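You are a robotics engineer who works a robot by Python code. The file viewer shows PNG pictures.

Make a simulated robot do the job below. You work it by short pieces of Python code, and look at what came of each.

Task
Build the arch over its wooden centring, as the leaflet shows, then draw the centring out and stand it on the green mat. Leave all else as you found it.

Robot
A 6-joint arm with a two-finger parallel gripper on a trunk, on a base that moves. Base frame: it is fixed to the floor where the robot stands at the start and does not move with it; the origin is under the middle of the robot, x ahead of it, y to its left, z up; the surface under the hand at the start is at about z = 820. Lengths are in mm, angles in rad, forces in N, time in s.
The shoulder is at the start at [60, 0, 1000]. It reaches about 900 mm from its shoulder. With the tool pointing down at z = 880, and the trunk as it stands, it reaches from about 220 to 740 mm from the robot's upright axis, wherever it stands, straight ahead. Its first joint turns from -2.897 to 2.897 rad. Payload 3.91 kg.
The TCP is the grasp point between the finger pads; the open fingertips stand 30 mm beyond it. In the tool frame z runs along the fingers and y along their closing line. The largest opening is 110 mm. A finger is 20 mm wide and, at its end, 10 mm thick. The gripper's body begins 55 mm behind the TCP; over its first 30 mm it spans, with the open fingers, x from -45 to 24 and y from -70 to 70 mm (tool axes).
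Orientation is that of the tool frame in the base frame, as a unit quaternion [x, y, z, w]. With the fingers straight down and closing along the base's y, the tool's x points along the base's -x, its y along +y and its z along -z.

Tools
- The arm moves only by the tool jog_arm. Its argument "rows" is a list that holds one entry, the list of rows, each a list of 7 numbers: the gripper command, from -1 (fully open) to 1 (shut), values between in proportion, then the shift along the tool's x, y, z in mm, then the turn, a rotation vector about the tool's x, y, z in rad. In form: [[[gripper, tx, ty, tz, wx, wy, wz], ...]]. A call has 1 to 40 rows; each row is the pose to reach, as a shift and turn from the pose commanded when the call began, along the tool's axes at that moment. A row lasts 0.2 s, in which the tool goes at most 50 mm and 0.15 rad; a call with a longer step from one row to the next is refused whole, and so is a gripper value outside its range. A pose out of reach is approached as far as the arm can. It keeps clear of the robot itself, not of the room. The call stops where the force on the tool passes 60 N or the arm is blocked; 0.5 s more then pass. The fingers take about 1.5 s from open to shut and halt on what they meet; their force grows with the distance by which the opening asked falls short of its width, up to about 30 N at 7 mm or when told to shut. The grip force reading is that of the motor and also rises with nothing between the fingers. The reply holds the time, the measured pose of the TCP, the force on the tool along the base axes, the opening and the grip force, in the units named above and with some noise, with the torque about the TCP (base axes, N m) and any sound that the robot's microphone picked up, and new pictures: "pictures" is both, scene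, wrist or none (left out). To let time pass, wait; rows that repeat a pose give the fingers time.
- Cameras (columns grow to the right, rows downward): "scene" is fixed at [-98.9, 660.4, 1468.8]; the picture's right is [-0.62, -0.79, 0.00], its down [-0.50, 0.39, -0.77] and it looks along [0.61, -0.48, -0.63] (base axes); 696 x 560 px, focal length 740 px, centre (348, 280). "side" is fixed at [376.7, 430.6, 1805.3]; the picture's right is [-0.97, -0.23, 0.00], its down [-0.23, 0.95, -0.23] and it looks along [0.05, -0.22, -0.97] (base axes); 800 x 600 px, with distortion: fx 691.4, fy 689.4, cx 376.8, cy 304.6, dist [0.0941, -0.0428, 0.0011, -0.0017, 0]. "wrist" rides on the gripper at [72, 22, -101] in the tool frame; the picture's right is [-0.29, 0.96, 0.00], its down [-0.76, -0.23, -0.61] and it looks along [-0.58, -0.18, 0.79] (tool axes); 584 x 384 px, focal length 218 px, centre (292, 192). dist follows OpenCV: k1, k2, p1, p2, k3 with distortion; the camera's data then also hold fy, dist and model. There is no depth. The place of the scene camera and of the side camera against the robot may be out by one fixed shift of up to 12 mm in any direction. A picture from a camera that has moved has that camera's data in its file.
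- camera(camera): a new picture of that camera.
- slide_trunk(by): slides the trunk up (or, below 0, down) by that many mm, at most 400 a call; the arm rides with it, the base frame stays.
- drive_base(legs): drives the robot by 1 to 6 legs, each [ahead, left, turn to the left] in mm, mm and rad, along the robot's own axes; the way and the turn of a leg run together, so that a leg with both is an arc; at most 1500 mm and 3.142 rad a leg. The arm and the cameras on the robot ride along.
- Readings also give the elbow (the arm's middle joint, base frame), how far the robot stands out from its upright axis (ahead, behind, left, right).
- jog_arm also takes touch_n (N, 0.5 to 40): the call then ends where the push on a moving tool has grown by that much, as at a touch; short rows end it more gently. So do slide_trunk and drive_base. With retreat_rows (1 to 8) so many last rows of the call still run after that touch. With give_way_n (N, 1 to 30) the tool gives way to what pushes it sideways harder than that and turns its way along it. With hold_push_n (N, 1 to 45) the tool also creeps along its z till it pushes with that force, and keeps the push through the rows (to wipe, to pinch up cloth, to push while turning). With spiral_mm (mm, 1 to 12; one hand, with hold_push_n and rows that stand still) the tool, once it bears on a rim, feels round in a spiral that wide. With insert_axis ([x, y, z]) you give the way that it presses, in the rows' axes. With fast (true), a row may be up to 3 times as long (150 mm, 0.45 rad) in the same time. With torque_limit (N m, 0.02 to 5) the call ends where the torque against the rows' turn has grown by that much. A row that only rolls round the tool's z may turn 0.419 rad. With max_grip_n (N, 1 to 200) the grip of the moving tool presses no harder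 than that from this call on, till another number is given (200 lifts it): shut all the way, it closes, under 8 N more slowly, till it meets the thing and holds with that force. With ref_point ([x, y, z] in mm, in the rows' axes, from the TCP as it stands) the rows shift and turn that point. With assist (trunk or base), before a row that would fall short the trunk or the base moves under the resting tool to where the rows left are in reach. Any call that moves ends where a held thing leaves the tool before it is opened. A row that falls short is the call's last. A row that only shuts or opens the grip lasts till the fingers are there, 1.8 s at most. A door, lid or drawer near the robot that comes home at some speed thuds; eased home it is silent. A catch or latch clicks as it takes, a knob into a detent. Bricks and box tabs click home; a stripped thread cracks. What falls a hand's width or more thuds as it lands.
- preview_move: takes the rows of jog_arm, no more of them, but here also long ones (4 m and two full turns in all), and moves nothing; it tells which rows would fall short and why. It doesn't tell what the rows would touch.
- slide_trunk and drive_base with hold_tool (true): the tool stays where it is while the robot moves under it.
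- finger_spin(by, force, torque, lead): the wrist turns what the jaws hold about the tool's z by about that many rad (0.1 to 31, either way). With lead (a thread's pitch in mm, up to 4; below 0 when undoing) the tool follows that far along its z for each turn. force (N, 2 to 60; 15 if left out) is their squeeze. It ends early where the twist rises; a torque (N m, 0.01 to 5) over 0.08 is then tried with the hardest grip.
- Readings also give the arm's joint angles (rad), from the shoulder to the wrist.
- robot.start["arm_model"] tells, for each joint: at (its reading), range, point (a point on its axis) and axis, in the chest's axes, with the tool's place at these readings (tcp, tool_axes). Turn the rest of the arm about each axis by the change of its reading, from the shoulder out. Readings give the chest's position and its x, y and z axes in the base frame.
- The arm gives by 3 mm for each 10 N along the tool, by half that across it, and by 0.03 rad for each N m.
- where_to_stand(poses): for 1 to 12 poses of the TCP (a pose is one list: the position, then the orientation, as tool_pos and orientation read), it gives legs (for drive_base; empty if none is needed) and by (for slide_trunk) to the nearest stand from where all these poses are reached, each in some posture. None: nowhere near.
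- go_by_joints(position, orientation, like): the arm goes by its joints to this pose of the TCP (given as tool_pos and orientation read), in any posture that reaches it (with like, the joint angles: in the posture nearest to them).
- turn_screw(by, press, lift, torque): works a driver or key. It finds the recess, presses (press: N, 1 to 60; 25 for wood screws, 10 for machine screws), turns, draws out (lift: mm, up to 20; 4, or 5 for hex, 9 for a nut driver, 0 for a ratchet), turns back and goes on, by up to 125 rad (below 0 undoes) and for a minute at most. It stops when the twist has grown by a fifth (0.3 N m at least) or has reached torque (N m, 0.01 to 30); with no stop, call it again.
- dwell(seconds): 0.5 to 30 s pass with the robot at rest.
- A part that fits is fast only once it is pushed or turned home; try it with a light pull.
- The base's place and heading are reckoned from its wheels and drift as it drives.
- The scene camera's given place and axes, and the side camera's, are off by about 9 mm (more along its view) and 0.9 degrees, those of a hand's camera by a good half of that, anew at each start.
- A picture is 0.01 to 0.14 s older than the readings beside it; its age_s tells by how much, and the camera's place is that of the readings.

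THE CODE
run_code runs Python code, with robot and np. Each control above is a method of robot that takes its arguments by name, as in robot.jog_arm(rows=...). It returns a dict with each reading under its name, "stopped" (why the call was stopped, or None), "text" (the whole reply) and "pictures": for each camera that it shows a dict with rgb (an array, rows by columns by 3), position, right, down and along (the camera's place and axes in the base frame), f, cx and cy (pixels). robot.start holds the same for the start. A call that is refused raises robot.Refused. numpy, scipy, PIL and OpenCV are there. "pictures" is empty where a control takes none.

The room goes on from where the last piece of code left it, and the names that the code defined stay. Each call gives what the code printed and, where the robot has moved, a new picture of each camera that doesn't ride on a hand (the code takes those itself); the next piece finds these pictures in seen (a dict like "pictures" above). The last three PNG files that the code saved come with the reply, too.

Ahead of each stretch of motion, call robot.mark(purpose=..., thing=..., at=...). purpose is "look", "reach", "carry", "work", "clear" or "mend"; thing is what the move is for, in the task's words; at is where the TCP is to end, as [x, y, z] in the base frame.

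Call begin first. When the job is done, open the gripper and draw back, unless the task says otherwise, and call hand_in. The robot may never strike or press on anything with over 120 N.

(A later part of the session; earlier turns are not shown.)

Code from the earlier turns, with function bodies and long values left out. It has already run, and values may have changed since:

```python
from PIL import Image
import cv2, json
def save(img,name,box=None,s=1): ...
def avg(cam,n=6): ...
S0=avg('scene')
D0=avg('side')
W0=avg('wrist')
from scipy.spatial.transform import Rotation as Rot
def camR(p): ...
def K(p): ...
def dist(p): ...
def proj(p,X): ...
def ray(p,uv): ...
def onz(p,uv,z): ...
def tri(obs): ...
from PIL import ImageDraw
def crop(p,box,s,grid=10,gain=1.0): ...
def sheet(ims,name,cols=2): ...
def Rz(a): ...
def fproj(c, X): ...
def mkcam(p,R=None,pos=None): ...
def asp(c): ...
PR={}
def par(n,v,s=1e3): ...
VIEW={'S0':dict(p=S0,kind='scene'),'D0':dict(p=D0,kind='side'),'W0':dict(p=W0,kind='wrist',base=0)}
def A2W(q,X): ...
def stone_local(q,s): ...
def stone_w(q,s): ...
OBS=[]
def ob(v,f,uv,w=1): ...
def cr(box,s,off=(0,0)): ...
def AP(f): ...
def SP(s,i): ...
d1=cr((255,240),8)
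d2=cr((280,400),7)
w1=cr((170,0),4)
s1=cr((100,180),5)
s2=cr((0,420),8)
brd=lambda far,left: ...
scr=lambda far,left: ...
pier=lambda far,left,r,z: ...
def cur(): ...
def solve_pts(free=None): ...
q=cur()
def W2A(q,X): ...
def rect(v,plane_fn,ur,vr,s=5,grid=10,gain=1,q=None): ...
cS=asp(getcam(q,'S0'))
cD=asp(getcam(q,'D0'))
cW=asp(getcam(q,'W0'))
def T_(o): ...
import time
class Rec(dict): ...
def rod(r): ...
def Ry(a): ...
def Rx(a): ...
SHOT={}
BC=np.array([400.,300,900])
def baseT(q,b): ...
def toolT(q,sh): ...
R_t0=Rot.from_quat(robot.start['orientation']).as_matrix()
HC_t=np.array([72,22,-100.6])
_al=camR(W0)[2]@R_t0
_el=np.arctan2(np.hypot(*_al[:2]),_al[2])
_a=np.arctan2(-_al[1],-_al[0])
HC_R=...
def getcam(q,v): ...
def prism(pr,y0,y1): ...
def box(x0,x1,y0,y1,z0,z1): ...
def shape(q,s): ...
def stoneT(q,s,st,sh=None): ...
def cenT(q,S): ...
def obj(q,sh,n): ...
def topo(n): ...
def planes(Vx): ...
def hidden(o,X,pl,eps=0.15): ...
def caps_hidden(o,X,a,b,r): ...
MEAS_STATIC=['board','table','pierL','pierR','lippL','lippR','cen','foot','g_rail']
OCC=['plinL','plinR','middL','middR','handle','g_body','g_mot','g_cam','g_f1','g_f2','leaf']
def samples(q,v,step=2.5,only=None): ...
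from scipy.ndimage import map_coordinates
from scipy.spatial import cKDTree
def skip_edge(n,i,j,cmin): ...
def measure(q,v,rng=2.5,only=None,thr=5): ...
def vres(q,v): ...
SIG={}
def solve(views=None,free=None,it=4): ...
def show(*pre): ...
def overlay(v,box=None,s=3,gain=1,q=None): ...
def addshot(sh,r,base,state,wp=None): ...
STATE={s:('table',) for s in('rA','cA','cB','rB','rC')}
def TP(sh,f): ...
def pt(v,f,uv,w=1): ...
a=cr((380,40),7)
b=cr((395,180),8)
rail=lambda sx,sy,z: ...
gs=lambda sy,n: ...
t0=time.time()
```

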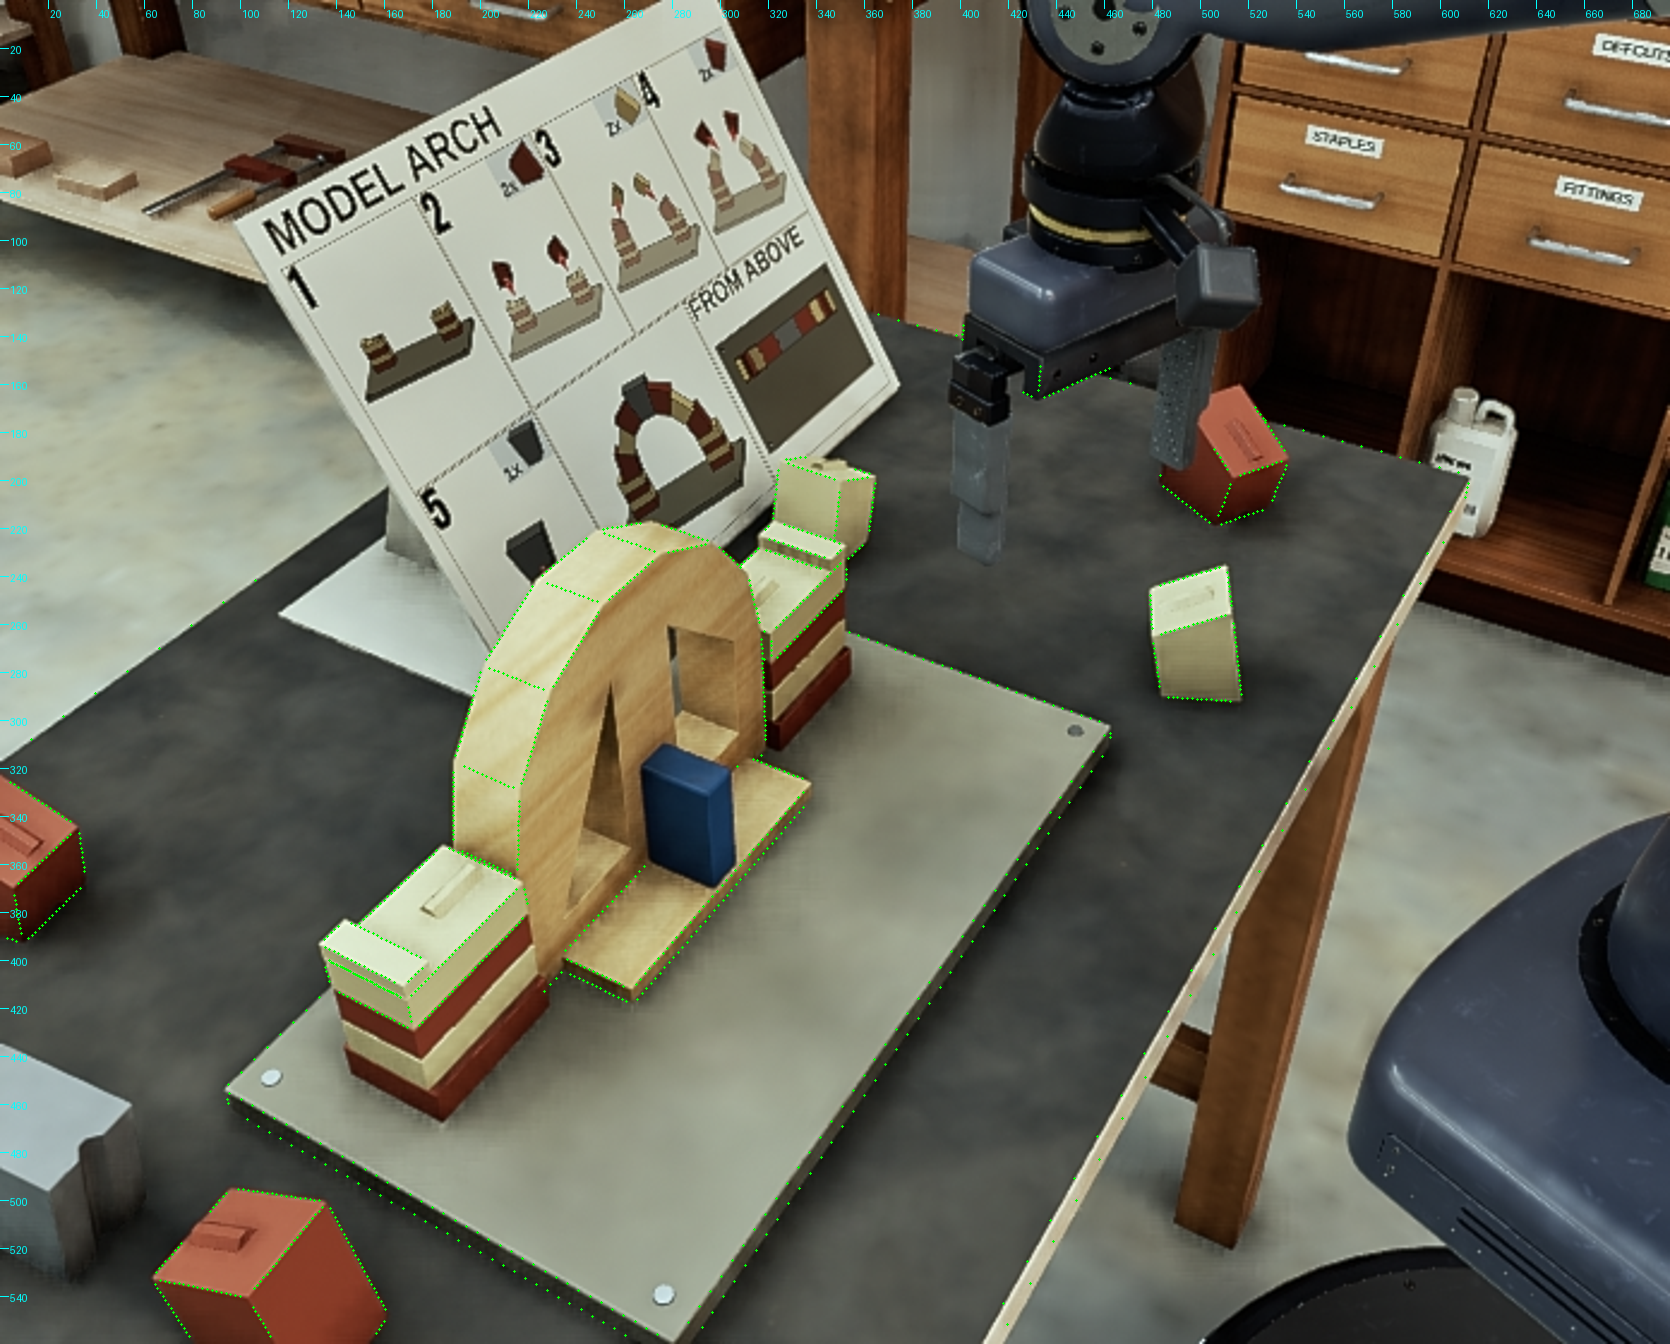

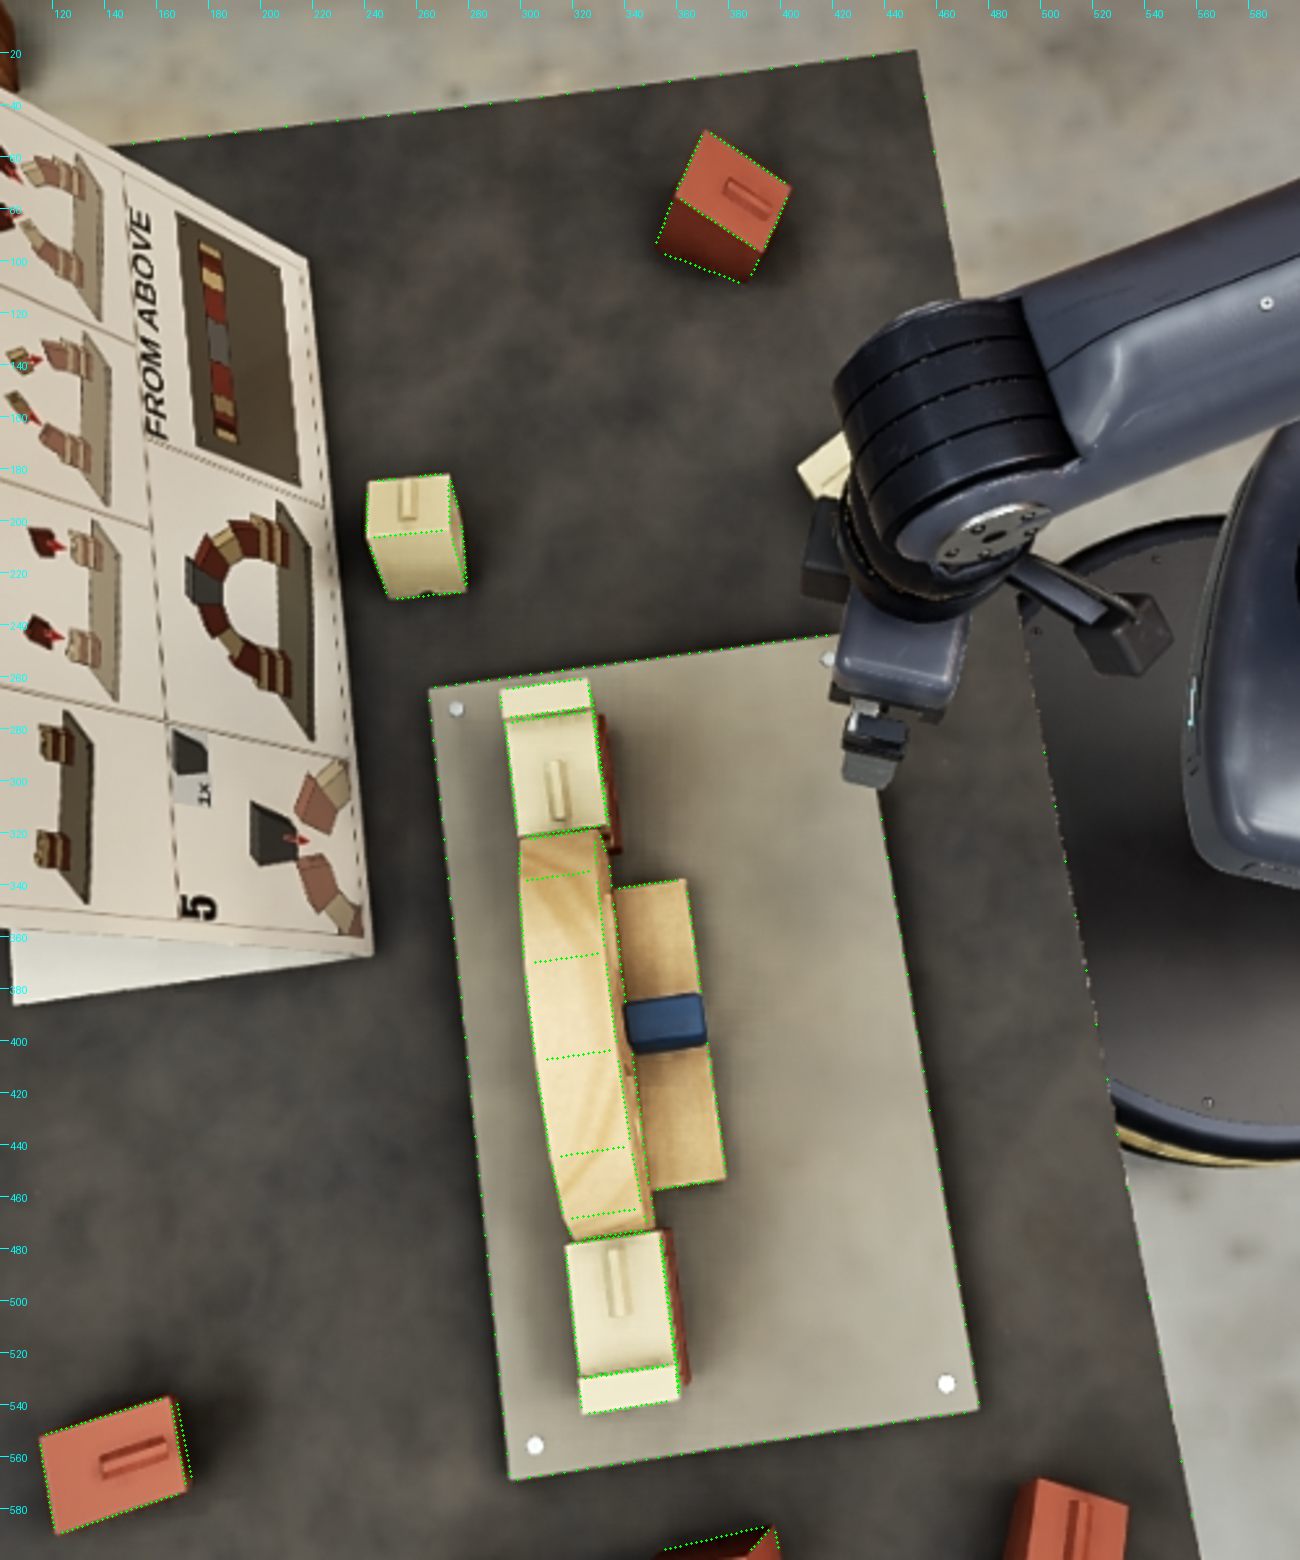

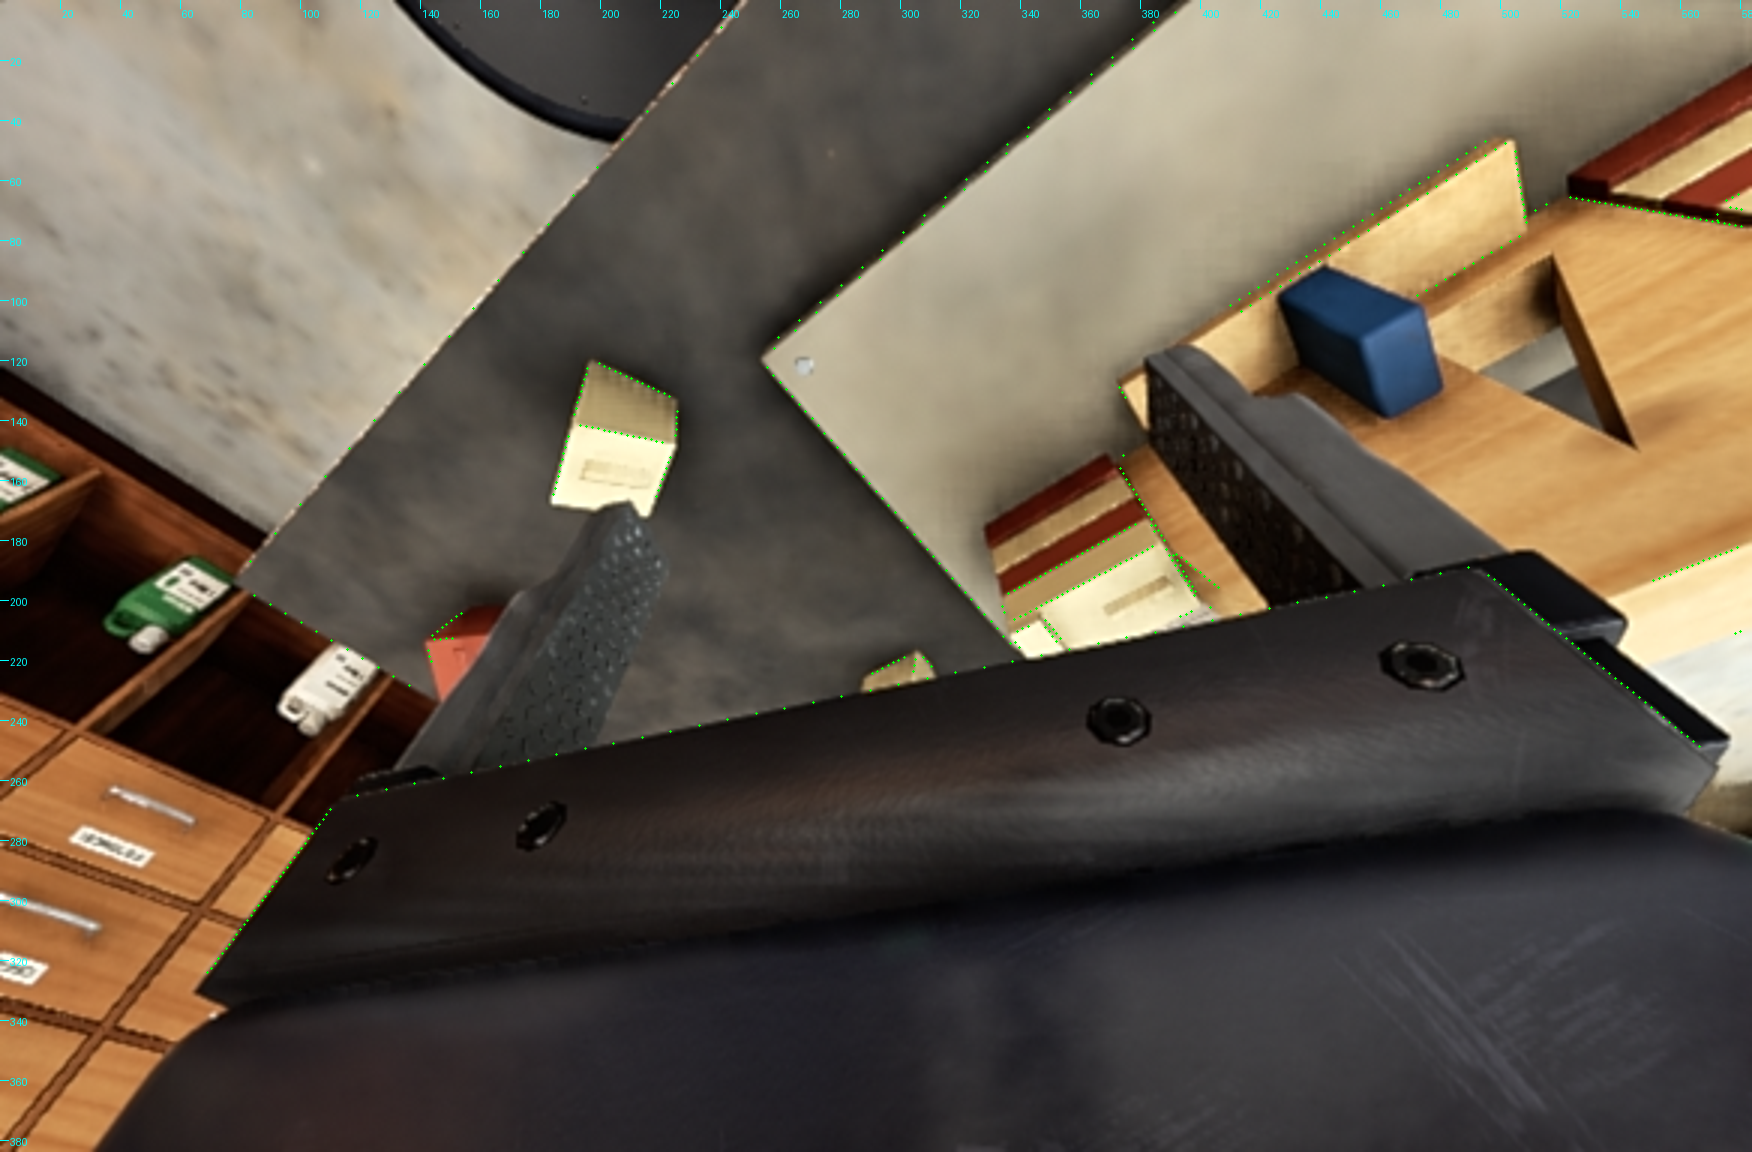

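```python
from scipy.spatial.transform import Slerp
from scipy.ndimage import gaussian_filter1d
BASE=0;LAST=robot.start;NS=[0];AL=np.pi/7
def gcmd(w): return float(np.clip(1-2*w/110,-1,1))
GRIP=-1.0
def meas(r=None):
    r=r or LAST;Rb,tb=baseT(cur(),BASE);return Rb@Rot.from_quat(r['orientation']).as_matrix(),Rb@np.array(r['tool_pos'])+tb
def mul(A,B): return A[0]@B[0],A[0]@B[1]+A[1]
def inv(A): return A[0].T,-A[0].T@A[1]
def off(A,d): return A[0],A[1]+np.array(d,float)
def offA(A,d): return A[0],A[1]+Rz(PR['psi'][0])@np.array(d,float)
def offL(A,d): return A[0],A[1]+A[0]@np.array(d,float)
def grasp(s,z,phi,cfg):
    R=Ry(phi)@np.diag([-1.,1,-1]); return (R@Rz(np.pi) if cfg>0 else R),np.array([s,0,z],float)
def slotA(sg,k,dr=0,dn=0):
    q=cur();R=Rz(sg*np.pi/2)@Ry(-k*AL);return R,np.array([0,0,q['zs']])+R@[q['Ri']+dr,0,dn]
def AW(A): q=cur();return Rz(q['psi'])@A[0],A2W(q,A[1])[0]
def WA(A): q=cur();return Rz(q['psi']).T@A[0],W2A(q,A[1])[0]
def mkrows(wps,g=None,v=40,w=.125,blend=25,start=None,ease=2.0,gspan=(0,.7)):
    P0=start or meas();W=[P0]+list(wps);g=GRIP if g is None else g
    seg=[max(np.linalg.norm(b[1]-a[1]),Rot.from_matrix(a[0].T@b[0]).magnitude()*v/w,1e-3) for a,b in zip(W,W[1:])]
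    s=np.r_[0,np.cumsum(seg)];n=2001;u=np.linspace(0,s[-1],n)
    X=np.stack([np.interp(u,s,[p[1][k] for p in W]) for k in range(3)],1)
    Q=Slerp(s,Rot.from_matrix([p[0] for p in W]))(np.clip(u,0,s[-1])).as_quat()
    for i in range(1,n):
        if Q[i]@Q[i-1]<0:Q[i]*=-1
    Z=np.c_[X,Q]
    if len(W)>2 and blend:
        Zp=np.r_[2*Z[0]-Z[:0:-1],Z,2*Z[-1]-Z[-2::-1]];Z=gaussian_filter1d(Zp,blend/s[-1]*n*.6,axis=0)[n-1:2*n-1]
    Rr=Rot.from_quat(Z[:,3:]);c=np.r_[0,np.cumsum(np.maximum(np.linalg.norm(np.diff(Z[:,:3],axis=0),axis=1)/v,(Rr[:-1].inv()*Rr[1:]).magnitude()/w))]
    N=max(1,int(np.ceil(c[-1]+ease)));tt=np.linspace(0,N,N*20+1);sp=np.minimum(1,np.minimum(tt,N-tt)/max(ease,1e-6))+1e-6;cs=np.r_[0,np.cumsum((sp[1:]+sp[:-1])/2)];cs=cs[::20][1:]/cs[-1]*c[-1]
    rows=[];path=[]
    for i,ci in enumerate(cs):
        z=np.array([np.interp(ci,c,Z[:,k]) for k in range(7)]);R=Rot.from_quat(z[3:]).as_matrix();path.append((R,z[:3]))
        f=np.clip(((i+1)/N-gspan[0])/(gspan[1]-gspan[0]),0,1)
        rows.append([float(GRIP+(g-GRIP)*f)]+(P0[0].T@(z[:3]-P0[1])).tolist()+Rot.from_matrix(P0[0].T@R).as_rotvec().tolist())
    mkrows.path=path
    return rows
def jog(rows,**kw):
    global LAST,GRIP
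    r=robot.jog_arm(rows=[rows],**kw);LAST=r;GRIP=rows[-1][0]
    print('t',r['clock'],'n',len(rows),'stop',r['stopped'],'A',WA(meas())[1],'F',r['wrist_force'],'M',r['moment'],'gap',r['finger_gap'],r['finger_force'],'q',r['joint angles'])
    known=('clock','tool_pos','orientation','wrist_force','moment','finger_','joint angles','elbow','trunk travel','robot x','stands out','chest')
    ex=[l for l in r['text'].split('\n') if not l.startswith(known)]
    if ex: print('   ',ex)
    return r
def err(T,M=None):
    M=M or meas();Rp=Rz(PR['psi'][0]);return (Rp.T@(M[1]-T[1])).round(2),(Rp.T@Rot.from_matrix(M[0]@T[0].T).as_rotvec()*57.3).round(2)
def odo(p): Rb,tb=baseT(cur(),BASE);return (Rb.T@(p-tb)).round(1).tolist()
def mark(purpose,thing,T): robot.mark(purpose=purpose,thing=thing,at=odo(T[1]))
def prev(wps):
    P0=meas();rows=[[GRIP]+(P0[0].T@(t-P0[1])).tolist()+Rot.from_matrix(P0[0].T@R).as_rotvec().tolist() for R,t in wps]
    print(robot.preview_move(rows=[rows])['text'])
def shot(n=3):
    NS[0]+=1;k=NS[0];sh=f's{k}';w=avg('wrist',n);addshot(sh,LAST,BASE,STATE,w)
    VIEW[f'W{k}']=dict(p=w,kind='wrist',shot=sh);VIEW[f'S{k}']=dict(p=avg('scene',n),kind='scene',shot=sh);VIEW[f'D{k}']=dict(p=avg('side',n),kind='side',shot=sh)
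    return k
def fit(k,rngs=(4,2,1.5),glob=True):
    vs=[f'{c}{k}' for c in 'WSD']
    for rng in rngs:
        for v in vs: measure(cur(),v,rng if v[0]=='W' else min(rng,2.5))
        solve(it=2)
    print([(v,len(vres(cur(),v)),round(np.percentile(np.abs(vres(cur(),v)),80)*.4,2)) for v in vs])
G=grasp(25,38,0,-1)
Tp=mul(stoneT(cur(),'rA',('table',)),G);Tq=mul(AW(slotA(-1,0)),G)
print(Tp[1],Tq[1])
prev([off(Tp,[0,0,80]),Tp,off(Tp,[0,0,140]),off(Tq,[0,0,50]),Tq])
```

```text
[ 507.12 -123.04  860.11] [506.92 245.34 955.11]
every row is in reach
at 0 s; pictures: scene, side
```

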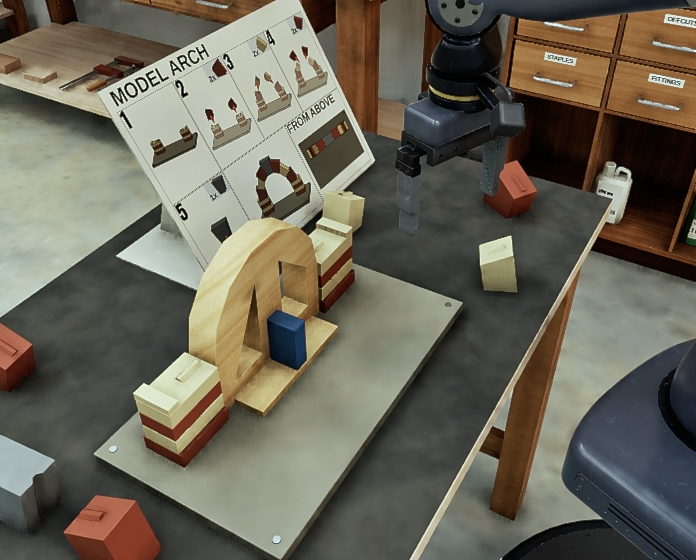

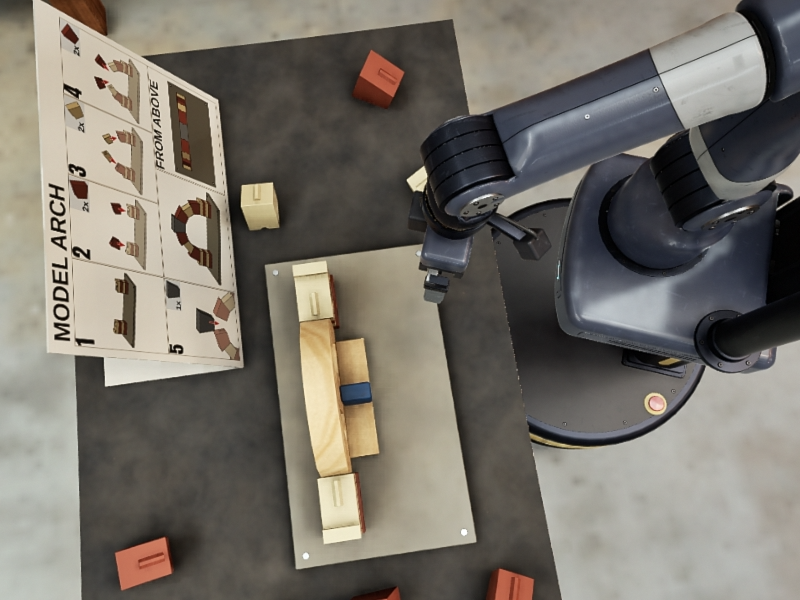

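```python
mark('reach','first red stone',Tp)
jog(mkrows([off(Tp,[0,0,100]),off(Tp,[0,0,70])],g=gcmd(72)))
print(err(off(Tp,[0,0,70])))
k=shot();fit(k);show('wrist','a','z','psi','rA','s1','r_','c_')
sheet([overlay(f'W{k}',s=2,gain=1.3),overlay(f'S{k}',(400,20,692,212),s=4)],'a.png',1)
```

```text
t 3.5 n 12 stop None A [-133.02 -466.56  929.5 ] F [0.3, 0.4, -0.1] M [0.02, 0.02, -0.03] gap 73.4 0.1 q [0.267, 0.595, 0.0, 1.463, 0.002, 1.082, -0.101]
    ["joints allow a turn about the tool's z of: [2.967, -2.793]"]
(array([-0.63,  2.33, -0.61]), array([ 0.  ,  0.  , -0.02]))
cam-vs-reading [ 2.02 -0.    0.2 ] [-1.  -2.4  2.9]
[('W1', 306, np.float64(0.12)), ('S1', 889, np.float64(0.13)), ('D1', 663, np.float64(0.11))]
wrist_t0=-1.40±0.16, wrist_r0=-0.0026±0.0010, wrist_t1=4.18±0.59, wrist_r1=-0.0013±0.0011, wrist_t2=6.80±0.79, wrist_r2=0.0081±0.0008, ax=461.51±0.45, ay=362.17±0.55, psi=0.3707±0.0011, zb=836.85±1.00, zs=916.87±0.98, zl=925.11±0.97, zt=821.90±0.99, rA_x=483.33±0.34, rA_y=-118.84±0.33, rA_yaw=-0.1594±0.0034, r_Ri=98.96±0.78, r_L=59.59±0.13, r_a=0.4440±0.0023, c_Ri=101.24±1.10, c_L=44.98±0.13, c_a=0.4347±0.0036, c_yaw=0.0005±0.0007, c_x=0.05±0.10, c_y=-0.06±0.11, s1_t0=-0.01±0.28, s1_r0=-0.0003±0.0008, s1_t1=-0.06±0.29, s1_r1=0.0002±0.0008, s1_t2=0.12±0.24, s1_r2=-0.0004±0.0008
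at 4 s; pictures: scene, side, a.png
```

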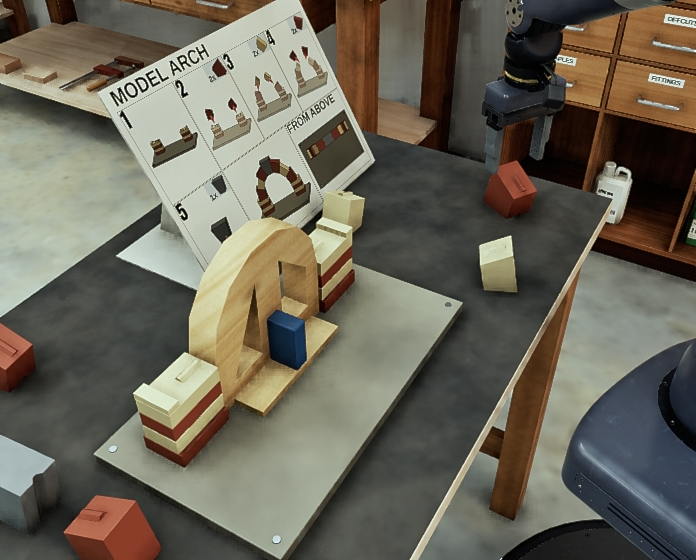

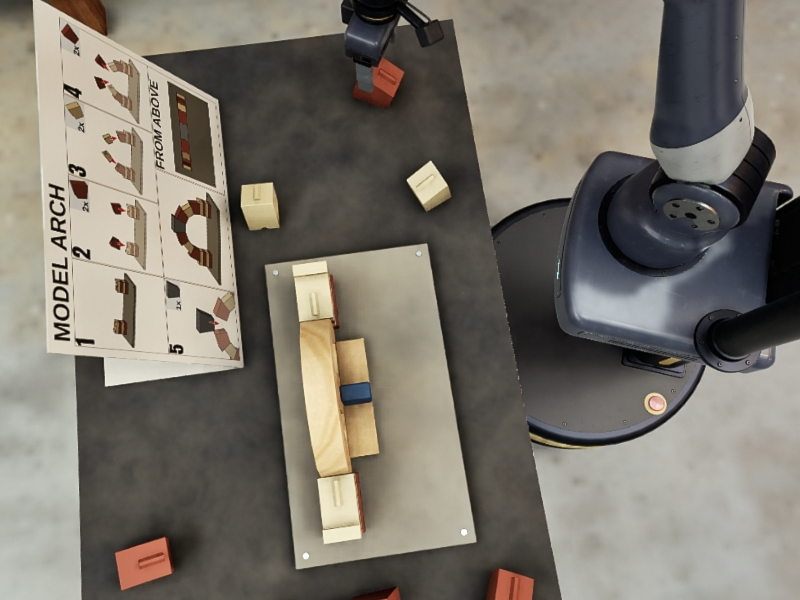

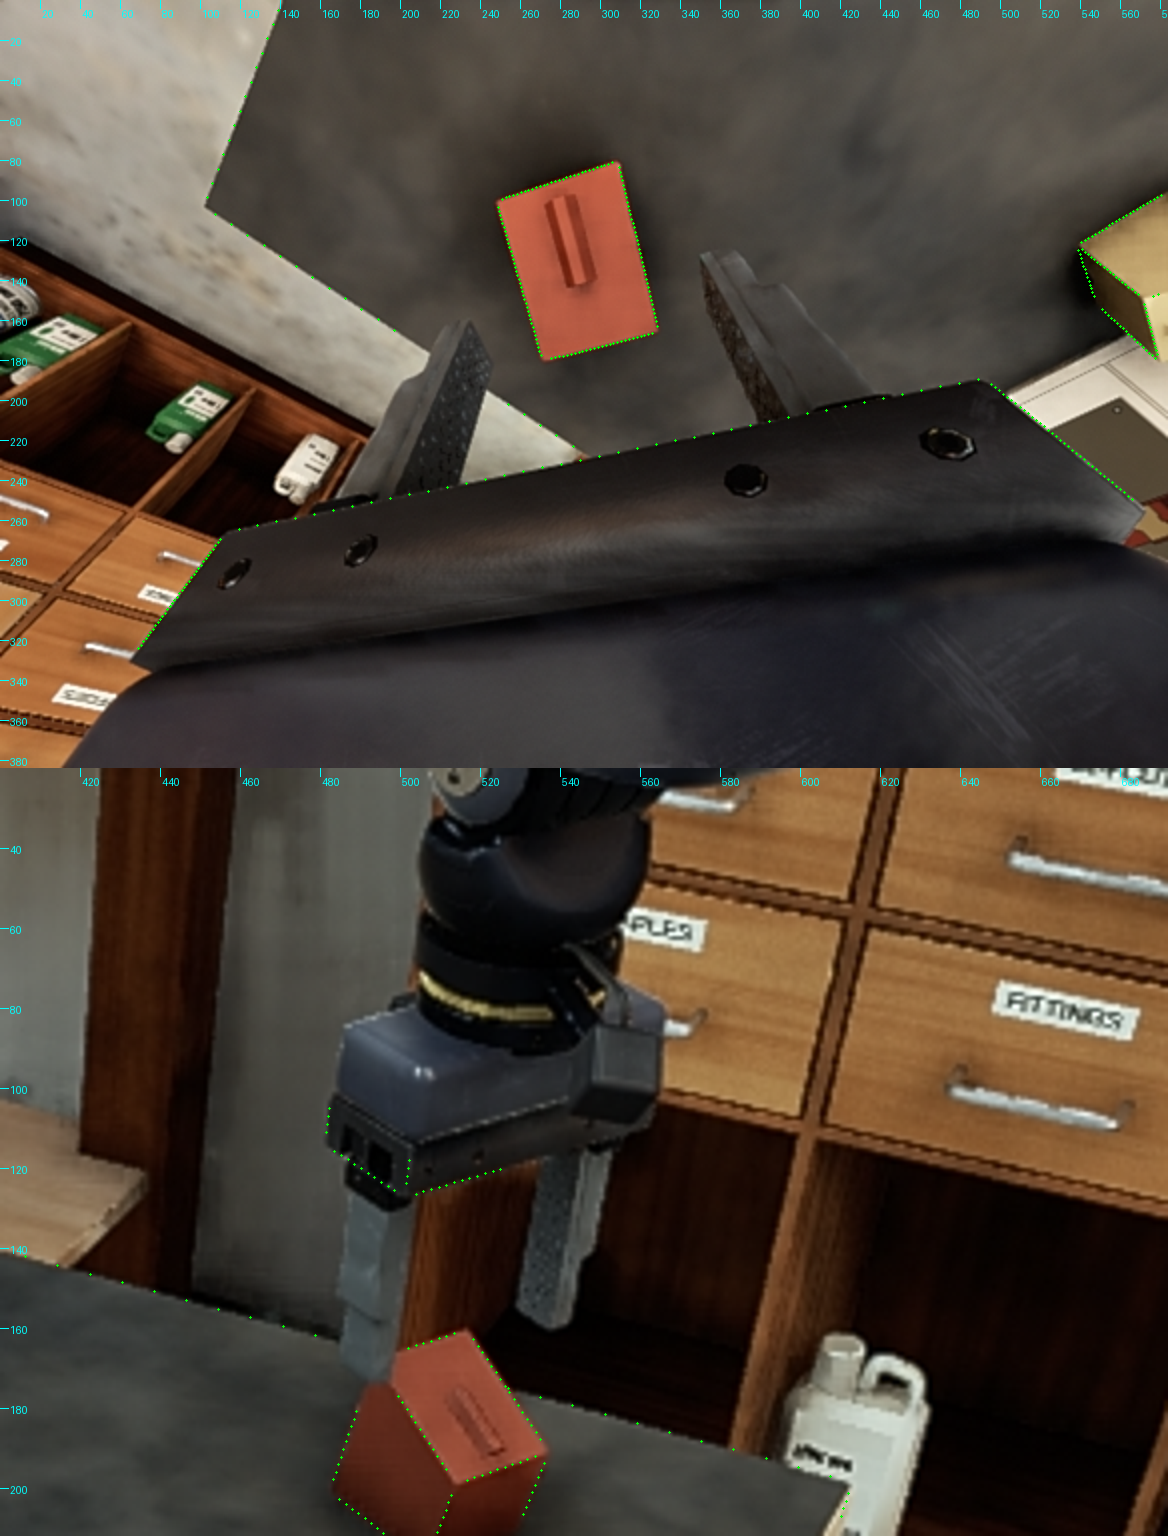

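```python
def campose(p):
    R=camR(p).T@HC_R;return R,p['position']-R@HC_t
for i in range(8):
    r=robot.camera(camera='wrist');p=r['pictures']['wrist'];R,t=campose(p);print(t,(Rot.from_matrix(R@Tp[0].T).as_rotvec()*1e3),p['age_s'],r['text'])
print(LAST['text'])
```

```text
[ 507.72 -121.1   929.7 ] [-0.97 -2.44  2.68] 0.043 taken
[ 507.72 -121.1   929.7 ] [-0.97 -2.44  2.68] 0.043 taken
[ 507.72 -121.1   929.7 ] [-0.97 -2.44  2.68] 0.043 taken
[ 507.72 -121.1   929.7 ] [-0.97 -2.44  2.68] 0.043 taken
[ 507.72 -121.1   929.7 ] [-0.97 -2.44  2.68] 0.043 taken
[ 507.72 -121.1   929.7 ] [-0.97 -2.44  2.68] 0.043 taken
[ 507.72 -121.1   929.7 ] [-0.97 -2.44  2.68] 0.043 taken
[ 507.72 -121.1   929.7 ] [-0.97 -2.44  2.68] 0.043 taken
clock: 3.5
tool_pos: [505.7, -121.1, 929.5]
orientation: [0.083, 0.997, 0.0, 0.0]
wrist_force: [0.3, 0.4, -0.1]
moment: [0.02, 0.02, -0.03]
finger_gap: 73.4
finger_force: 0.1
joint angles: [0.267, 0.595, 0.0, 1.463, 0.002, 1.082, -0.101]
elbow: [236.2, -46.6, 1317.4]
joints allow a turn about the tool's z of: [2.967, -2.793]
trunk travel left (down, up): [-440.0, 150.0]
robot x, y, heading: [0.1, -2.4, 0.002]
stands out: [557.0, 296.0, 296.0, 296.0]
chest position: [1.3, 0.6, 1000.0]
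chest axes: [[1.0, 0.0, -0.0007], [0.0, 1.0, -0.0002], [0.0007, 0.0002, 1.0]]
at 4 s; pictures: none, as the robot has not moved
```

```python
AM=robot.start['arm_model']
def fk(qj):
    R=np.eye(3);t=np.zeros(3)
    for i in range(7):
        ax=np.array(AM['axis'][i],float)
        if not ax.any(): continue
        Ri=rod(ax/np.linalg.norm(ax)*(qj[i]-AM['at'][i]));p=np.array(AM['point'][i]);R,t=mul((R,t),(Ri,p-Ri@p))
    return R@np.array(AM['tool_axes']).T,R@np.array(AM['tcp'])+t
def fkr(r): return mul((np.array(r['chest axes']).T,np.array(r['chest position'])),fk(r['joint angles']))
for sh in('s0','s1'):
    r=SHOT[sh]['r'];R,t=fkr(r);print(t,r['tool_pos'],SHOT[sh]['t'],Rot.from_matrix(R@SHOT[sh]['R'].T).as_rotvec()*1e3,Rot.from_matrix(R@Rot.from_quat(r['orientation']).as_matrix().T).as_rotvec()*1e3)
```

```text
[ 359.53  171.68 1048.38] [358.5, 171.9, 1048.8] [ 358.5   171.8  1048.64] [ 1.09  1.89 -1.79] [-0.15  2.27 -0.09]
[ 507.08 -121.8   929.29] [505.7, -121.1, 929.5] [ 507.72 -121.1   929.7 ] [ 2.83  0.85 -3.89] [ 1.86 -1.6  -0.94]
at 4 s; pictures: none, as the robot has not moved
```

```python
def loosen(sh):
    for i in range(3): PR[f'{sh}_t{i}'][2]=.6;PR[f'{sh}_r{i}'][2]=.002
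loosen('s0');loosen('s1')
_addshot=addshot
def addshot(sh,*a): _addshot(sh,*a);loosen(sh)
solve()
CMD=off(Tp,[0,0,70])
def go(wps,g=None,kw={},hold=0,**k2):
    global CMD
    rows=mkrows(wps,g=g,start=CMD,**k2);rows+=[rows[-1]]*hold
    r=jog(rows,pictures='wrist',**kw)
    CMD=wps[-1] if r['stopped'] is None else meas()
    print('   meas-target',*err(wps[-1]))
    return r
def meas(r=None):
    r=r or LAST;B=baseT(cur(),BASE)
    if 'wrist' in r['pictures']: return mul(B,campose(r['pictures']['wrist']))
    return mul(B,(Rot.from_quat(r['orientation']).as_matrix(),np.array(r['tool_pos'])))
def grip(g,n=1,**kw): return jog([[g,0,0,0,0,0,0]]*n,pictures='wrist',**kw)
def inhand(s,Gs,key=None):
    key=key or 'h'+s;R,t=inv(Gs)
    for i in range(3): par(f'{key}_t{i}',0,[3,.4,3][i]);par(f'{key}_r{i}',0,[.006,.05,.006][i])
    STATE[s]=('hand',key,R,t)
def heldT(s):
    q=cur();st=STATE[s];k=st[1];return st[2]@rod([q[f'{k}_r{i}'] for i in range(3)]),st[3]+np.array([q[f'{k}_t{i}'] for i in range(3)])
Tp=mul(stoneT(cur(),'rA',('table',)),G)
go([Tp],v=25,ease=1.5)
grip(1.0)
inhand('rA',G)
k=shot();fit(k);show('wrist','a','z','psi','hrA','s0','s1','s2','r_','c_','Ts')
sheet([overlay(f'W{k}',s=2,gain=1.3),overlay(f'S{k}',(400,60,692,252),s=4)],'a.png',1)
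```

```text
t 4.8 n 5 stop None A [-133.35 -467.99  859.64] F [-0.1, 0.0, 0.3] M [-0.03, 0.0, 0.01] gap 73.4 0.0 q [0.267, 0.716, 0.0, 1.517, 0.0, 0.911, -0.11]
    ["joints allow a turn about the tool's z of: [2.967, -2.793]"]
   meas-target [-0.98  0.91 -0.22] [0.05 0.01 0.27]
t 6.0 n 1 stop None A [-133.34 -468.32  860.  ] F [-1.2, 1.2, 1.5] M [-0.01, -0.03, 0.0] gap 44.6 29.5 q [0.267, 0.716, 0.0, 1.515, 0.0, 0.915, -0.112]
    ['mean force: [-0.22, 0.16, 0.45]', "joints allow a turn about the tool's z of: [2.967, -2.793]"]
cam-vs-reading [-1.17 -1.06  0.6 ] [-1.6 -0.6  1.6]
[('W2', 200, np.float64(0.16)), ('S2', 842, np.float64(0.13)), ('D2', 638, np.float64(0.11))]
wrist_t0=-1.26±0.19, wrist_r0=-0.0023±0.0013, wrist_t1=4.20±0.57, wrist_r1=-0.0007±0.0015, wrist_t2=6.53±0.78, wrist_r2=0.0078±0.0008, ax=461.58±0.65, ay=362.22±0.82, psi=0.3700±0.0014, zb=836.73±1.00, zs=916.82±0.97, zl=925.09±0.97, zt=821.76±0.99, r_Ri=99.28±0.70, r_L=59.65±0.14, r_a=0.4434±0.0019, c_Ri=101.75±0.99, c_L=44.99±0.13, c_a=0.4335±0.0031, Ts=44.70±0.10, c_yaw=0.0005±0.0006, c_x=0.03±0.09, c_y=-0.06±0.10, s0_t0=-0.12±0.48, s0_r0=0.0005±0.0011, s0_t1=-0.10±0.51, s0_r1=0.0002±0.0013, s0_t2=-0.21±0.40, s0_r2=0.0006±0.0012, s1_t0=-0.28±0.40, s1_r0=-0.0003±0.0012, s1_t1=-0.54±0.43, s1_r1=0.0001±0.0014, s1_t2=0.02±0.37, s1_r2=-0.0007±0.0012, hrA_t0=-0.69±0.29, hrA_r0=-0.0008±0.0044, hrA_t1=-0.09±0.21, hrA_r1=-0.0014±0.0052, hrA_t2=0.75±0.94, hrA_r2=-0.0006±0.0036, s2_t0=0.40±0.40, s2_r0=-0.0009±0.0013, s2_t1=0.56±0.42, s2_r1=0.0007±0.0016, s2_t2=0.12±0.41, s2_r2=0.0003±0.0015
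at 6 s; pictures: scene, side, a.png
```

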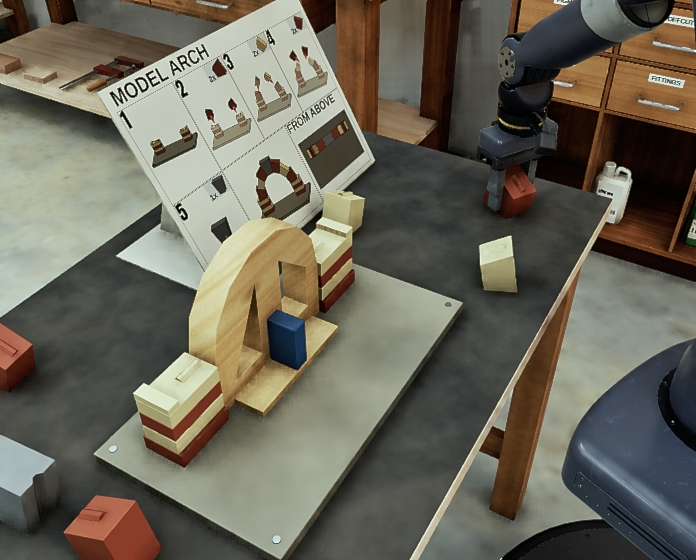

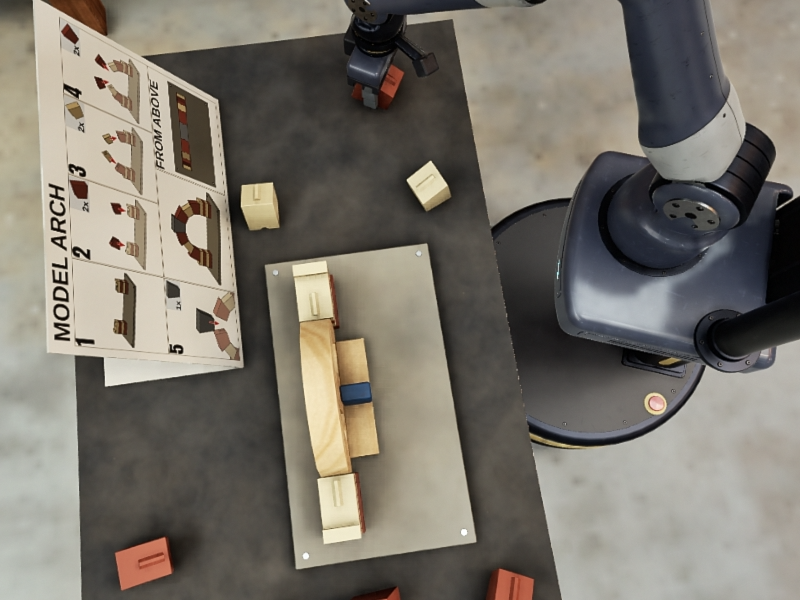

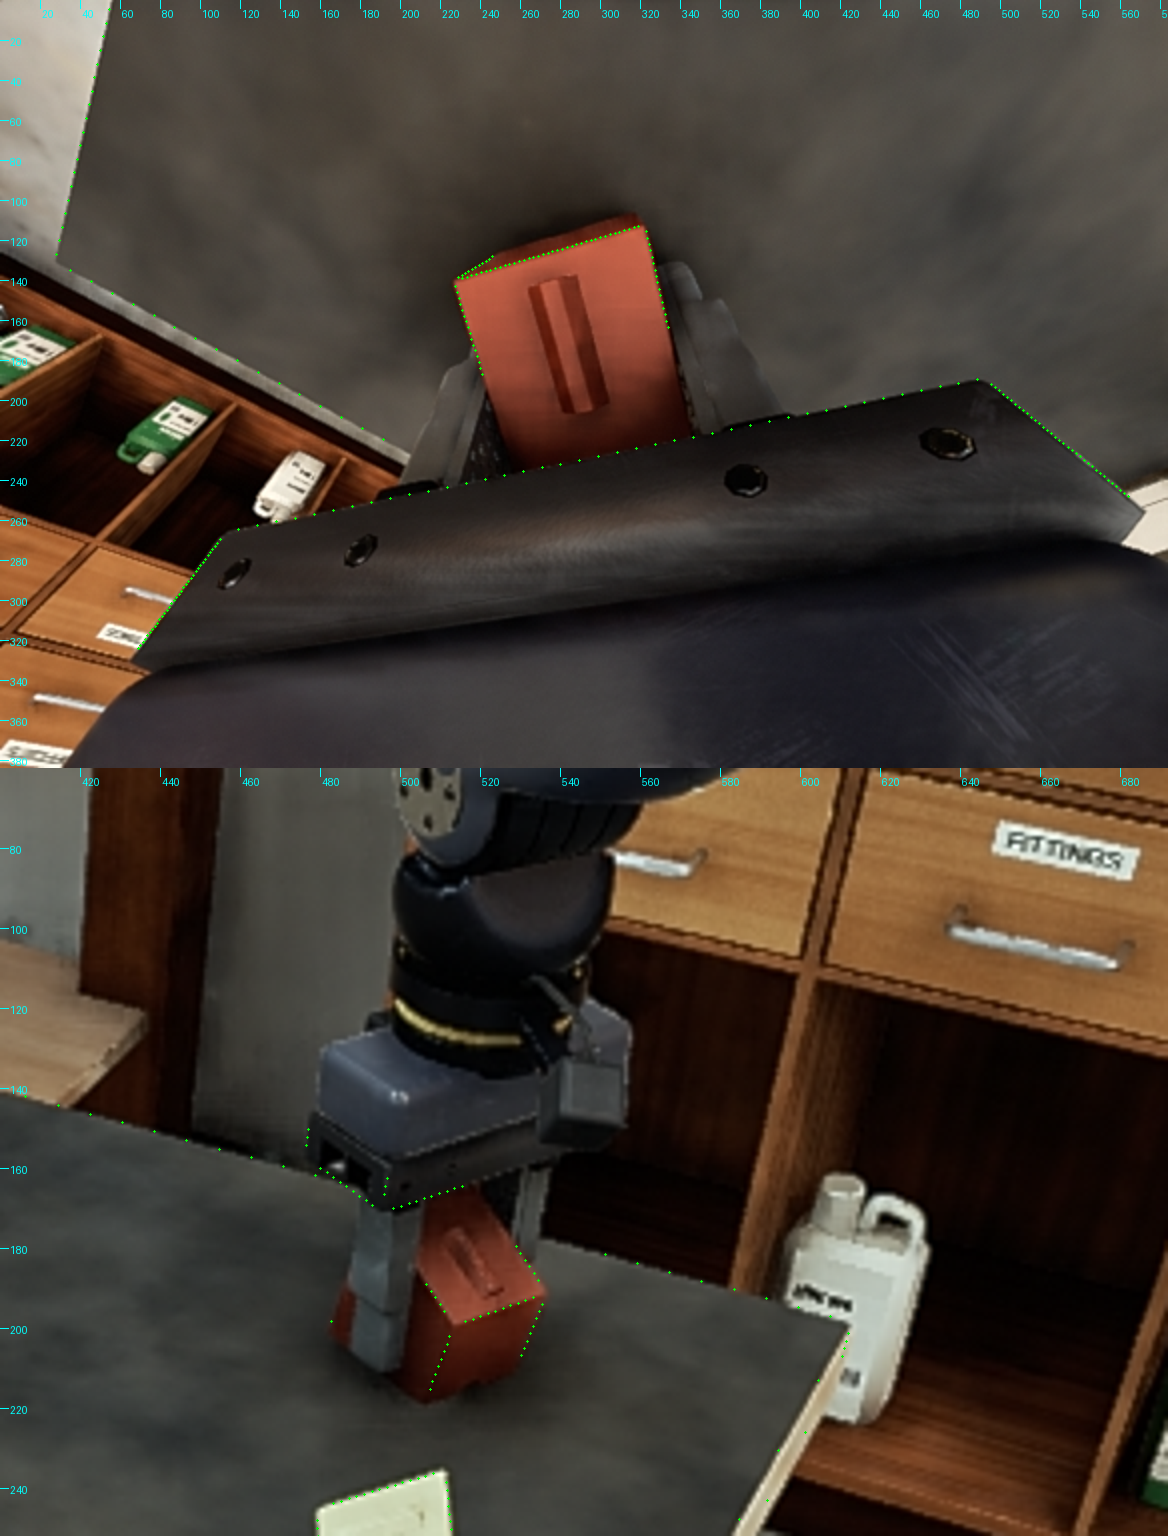

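```python
def toolfor(s,sg,k,dr=0,dn=0): return mul(AW(slotA(sg,k,dr,dn)),inv(heldT(s)))
def stone_err(s,sg,kk,sh):
    q=cur();M=stoneT(q,s,SHOT[sh]['state'][s],sh);S=AW(slotA(sg,kk));E=mul(inv(S),M)
    print(s,'in slot frame: radial,lateral,normal',E[1].round(2),'at rib',(E[0]@[20,0,0]+E[1]-[20,0,0]).round(2),'rot deg',(Rot.from_matrix(E[0]).as_rotvec()*57.3).round(2));return E
Tq=toolfor('rA',-1,0)
mark('carry','first red stone',Tq)
go([off(Tp,[0,0,60]),toolfor('rA',-1,0,85,45),toolfor('rA',-1,0,0,42),toolfor('rA',-1,0,-1,18)])
k=shot();fit(k);show('wrist','a','z','psi','hrA',f's{k}','r_','c_','Ts');stone_err('rA',-1,0,f's{k}')
sheet([overlay(f'W{k}',s=2,gain=1.3),overlay(f'S{k}',(200,130,492,322),s=4)],'a.png',1)
```

```text
t 10.2 n 15 stop None A [   0.05 -121.99  972.37] F [-0.3, 0.2, -1.1] M [-0.01, -0.03, 0.02] gap 44.6 30.0 q [-0.506, 0.656, 0.0, 1.218, 0.005, 1.272, 1.707]
    ["joints allow a turn about the tool's z of: [1.222, -4.712]"]
   meas-target [-0.02  1.42 -1.16] [0.05 0.4  0.02]
cam-vs-reading [ 0.74 -1.29  0.57] [-0.7  2.2  2.9]
[('W3', 307, np.float64(0.17)), ('S3', 826, np.float64(0.13)), ('D3', 428, np.float64(0.11))]
wrist_t0=-1.16±0.14, wrist_r0=-0.0017±0.0012, wrist_t1=4.14±0.56, wrist_r1=-0.0001±0.0012, wrist_t2=6.49±0.76, wrist_r2=0.0075±0.0007, ax=462.09±0.48, ay=362.64±0.58, psi=0.3691±0.0012, zb=836.69±0.97, zs=916.79±0.95, zl=925.06±0.95, zt=821.52±0.97, r_Ri=99.67±0.62, r_L=59.66±0.12, r_a=0.4432±0.0017, c_Ri=102.14±0.93, c_L=45.03±0.12, c_a=0.4331±0.0030, Ts=44.68±0.08, c_yaw=0.0009±0.0006, c_x=0.05±0.07, c_y=-0.10±0.09, hrA_t0=-0.78±0.20, hrA_r0=0.0006±0.0037, hrA_t1=0.04±0.18, hrA_r1=-0.0046±0.0029, hrA_t2=0.50±0.92, hrA_r2=0.0002±0.0025, s3_t0=-0.44±0.40, s3_r0=-0.0008±0.0015, s3_t1=-0.28±0.44, s3_r1=-0.0013±0.0011, s3_t2=0.22±0.33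, s3_r2=0.0004±0.0015
rA in slot frame: radial,lateral,normal [-2.1  -1.2  17.33] at rib [-2.1  -1.15 17.4 ] rot deg [-0.27 -0.2   0.15]
at 10 s; pictures: scene, side, a.png
```

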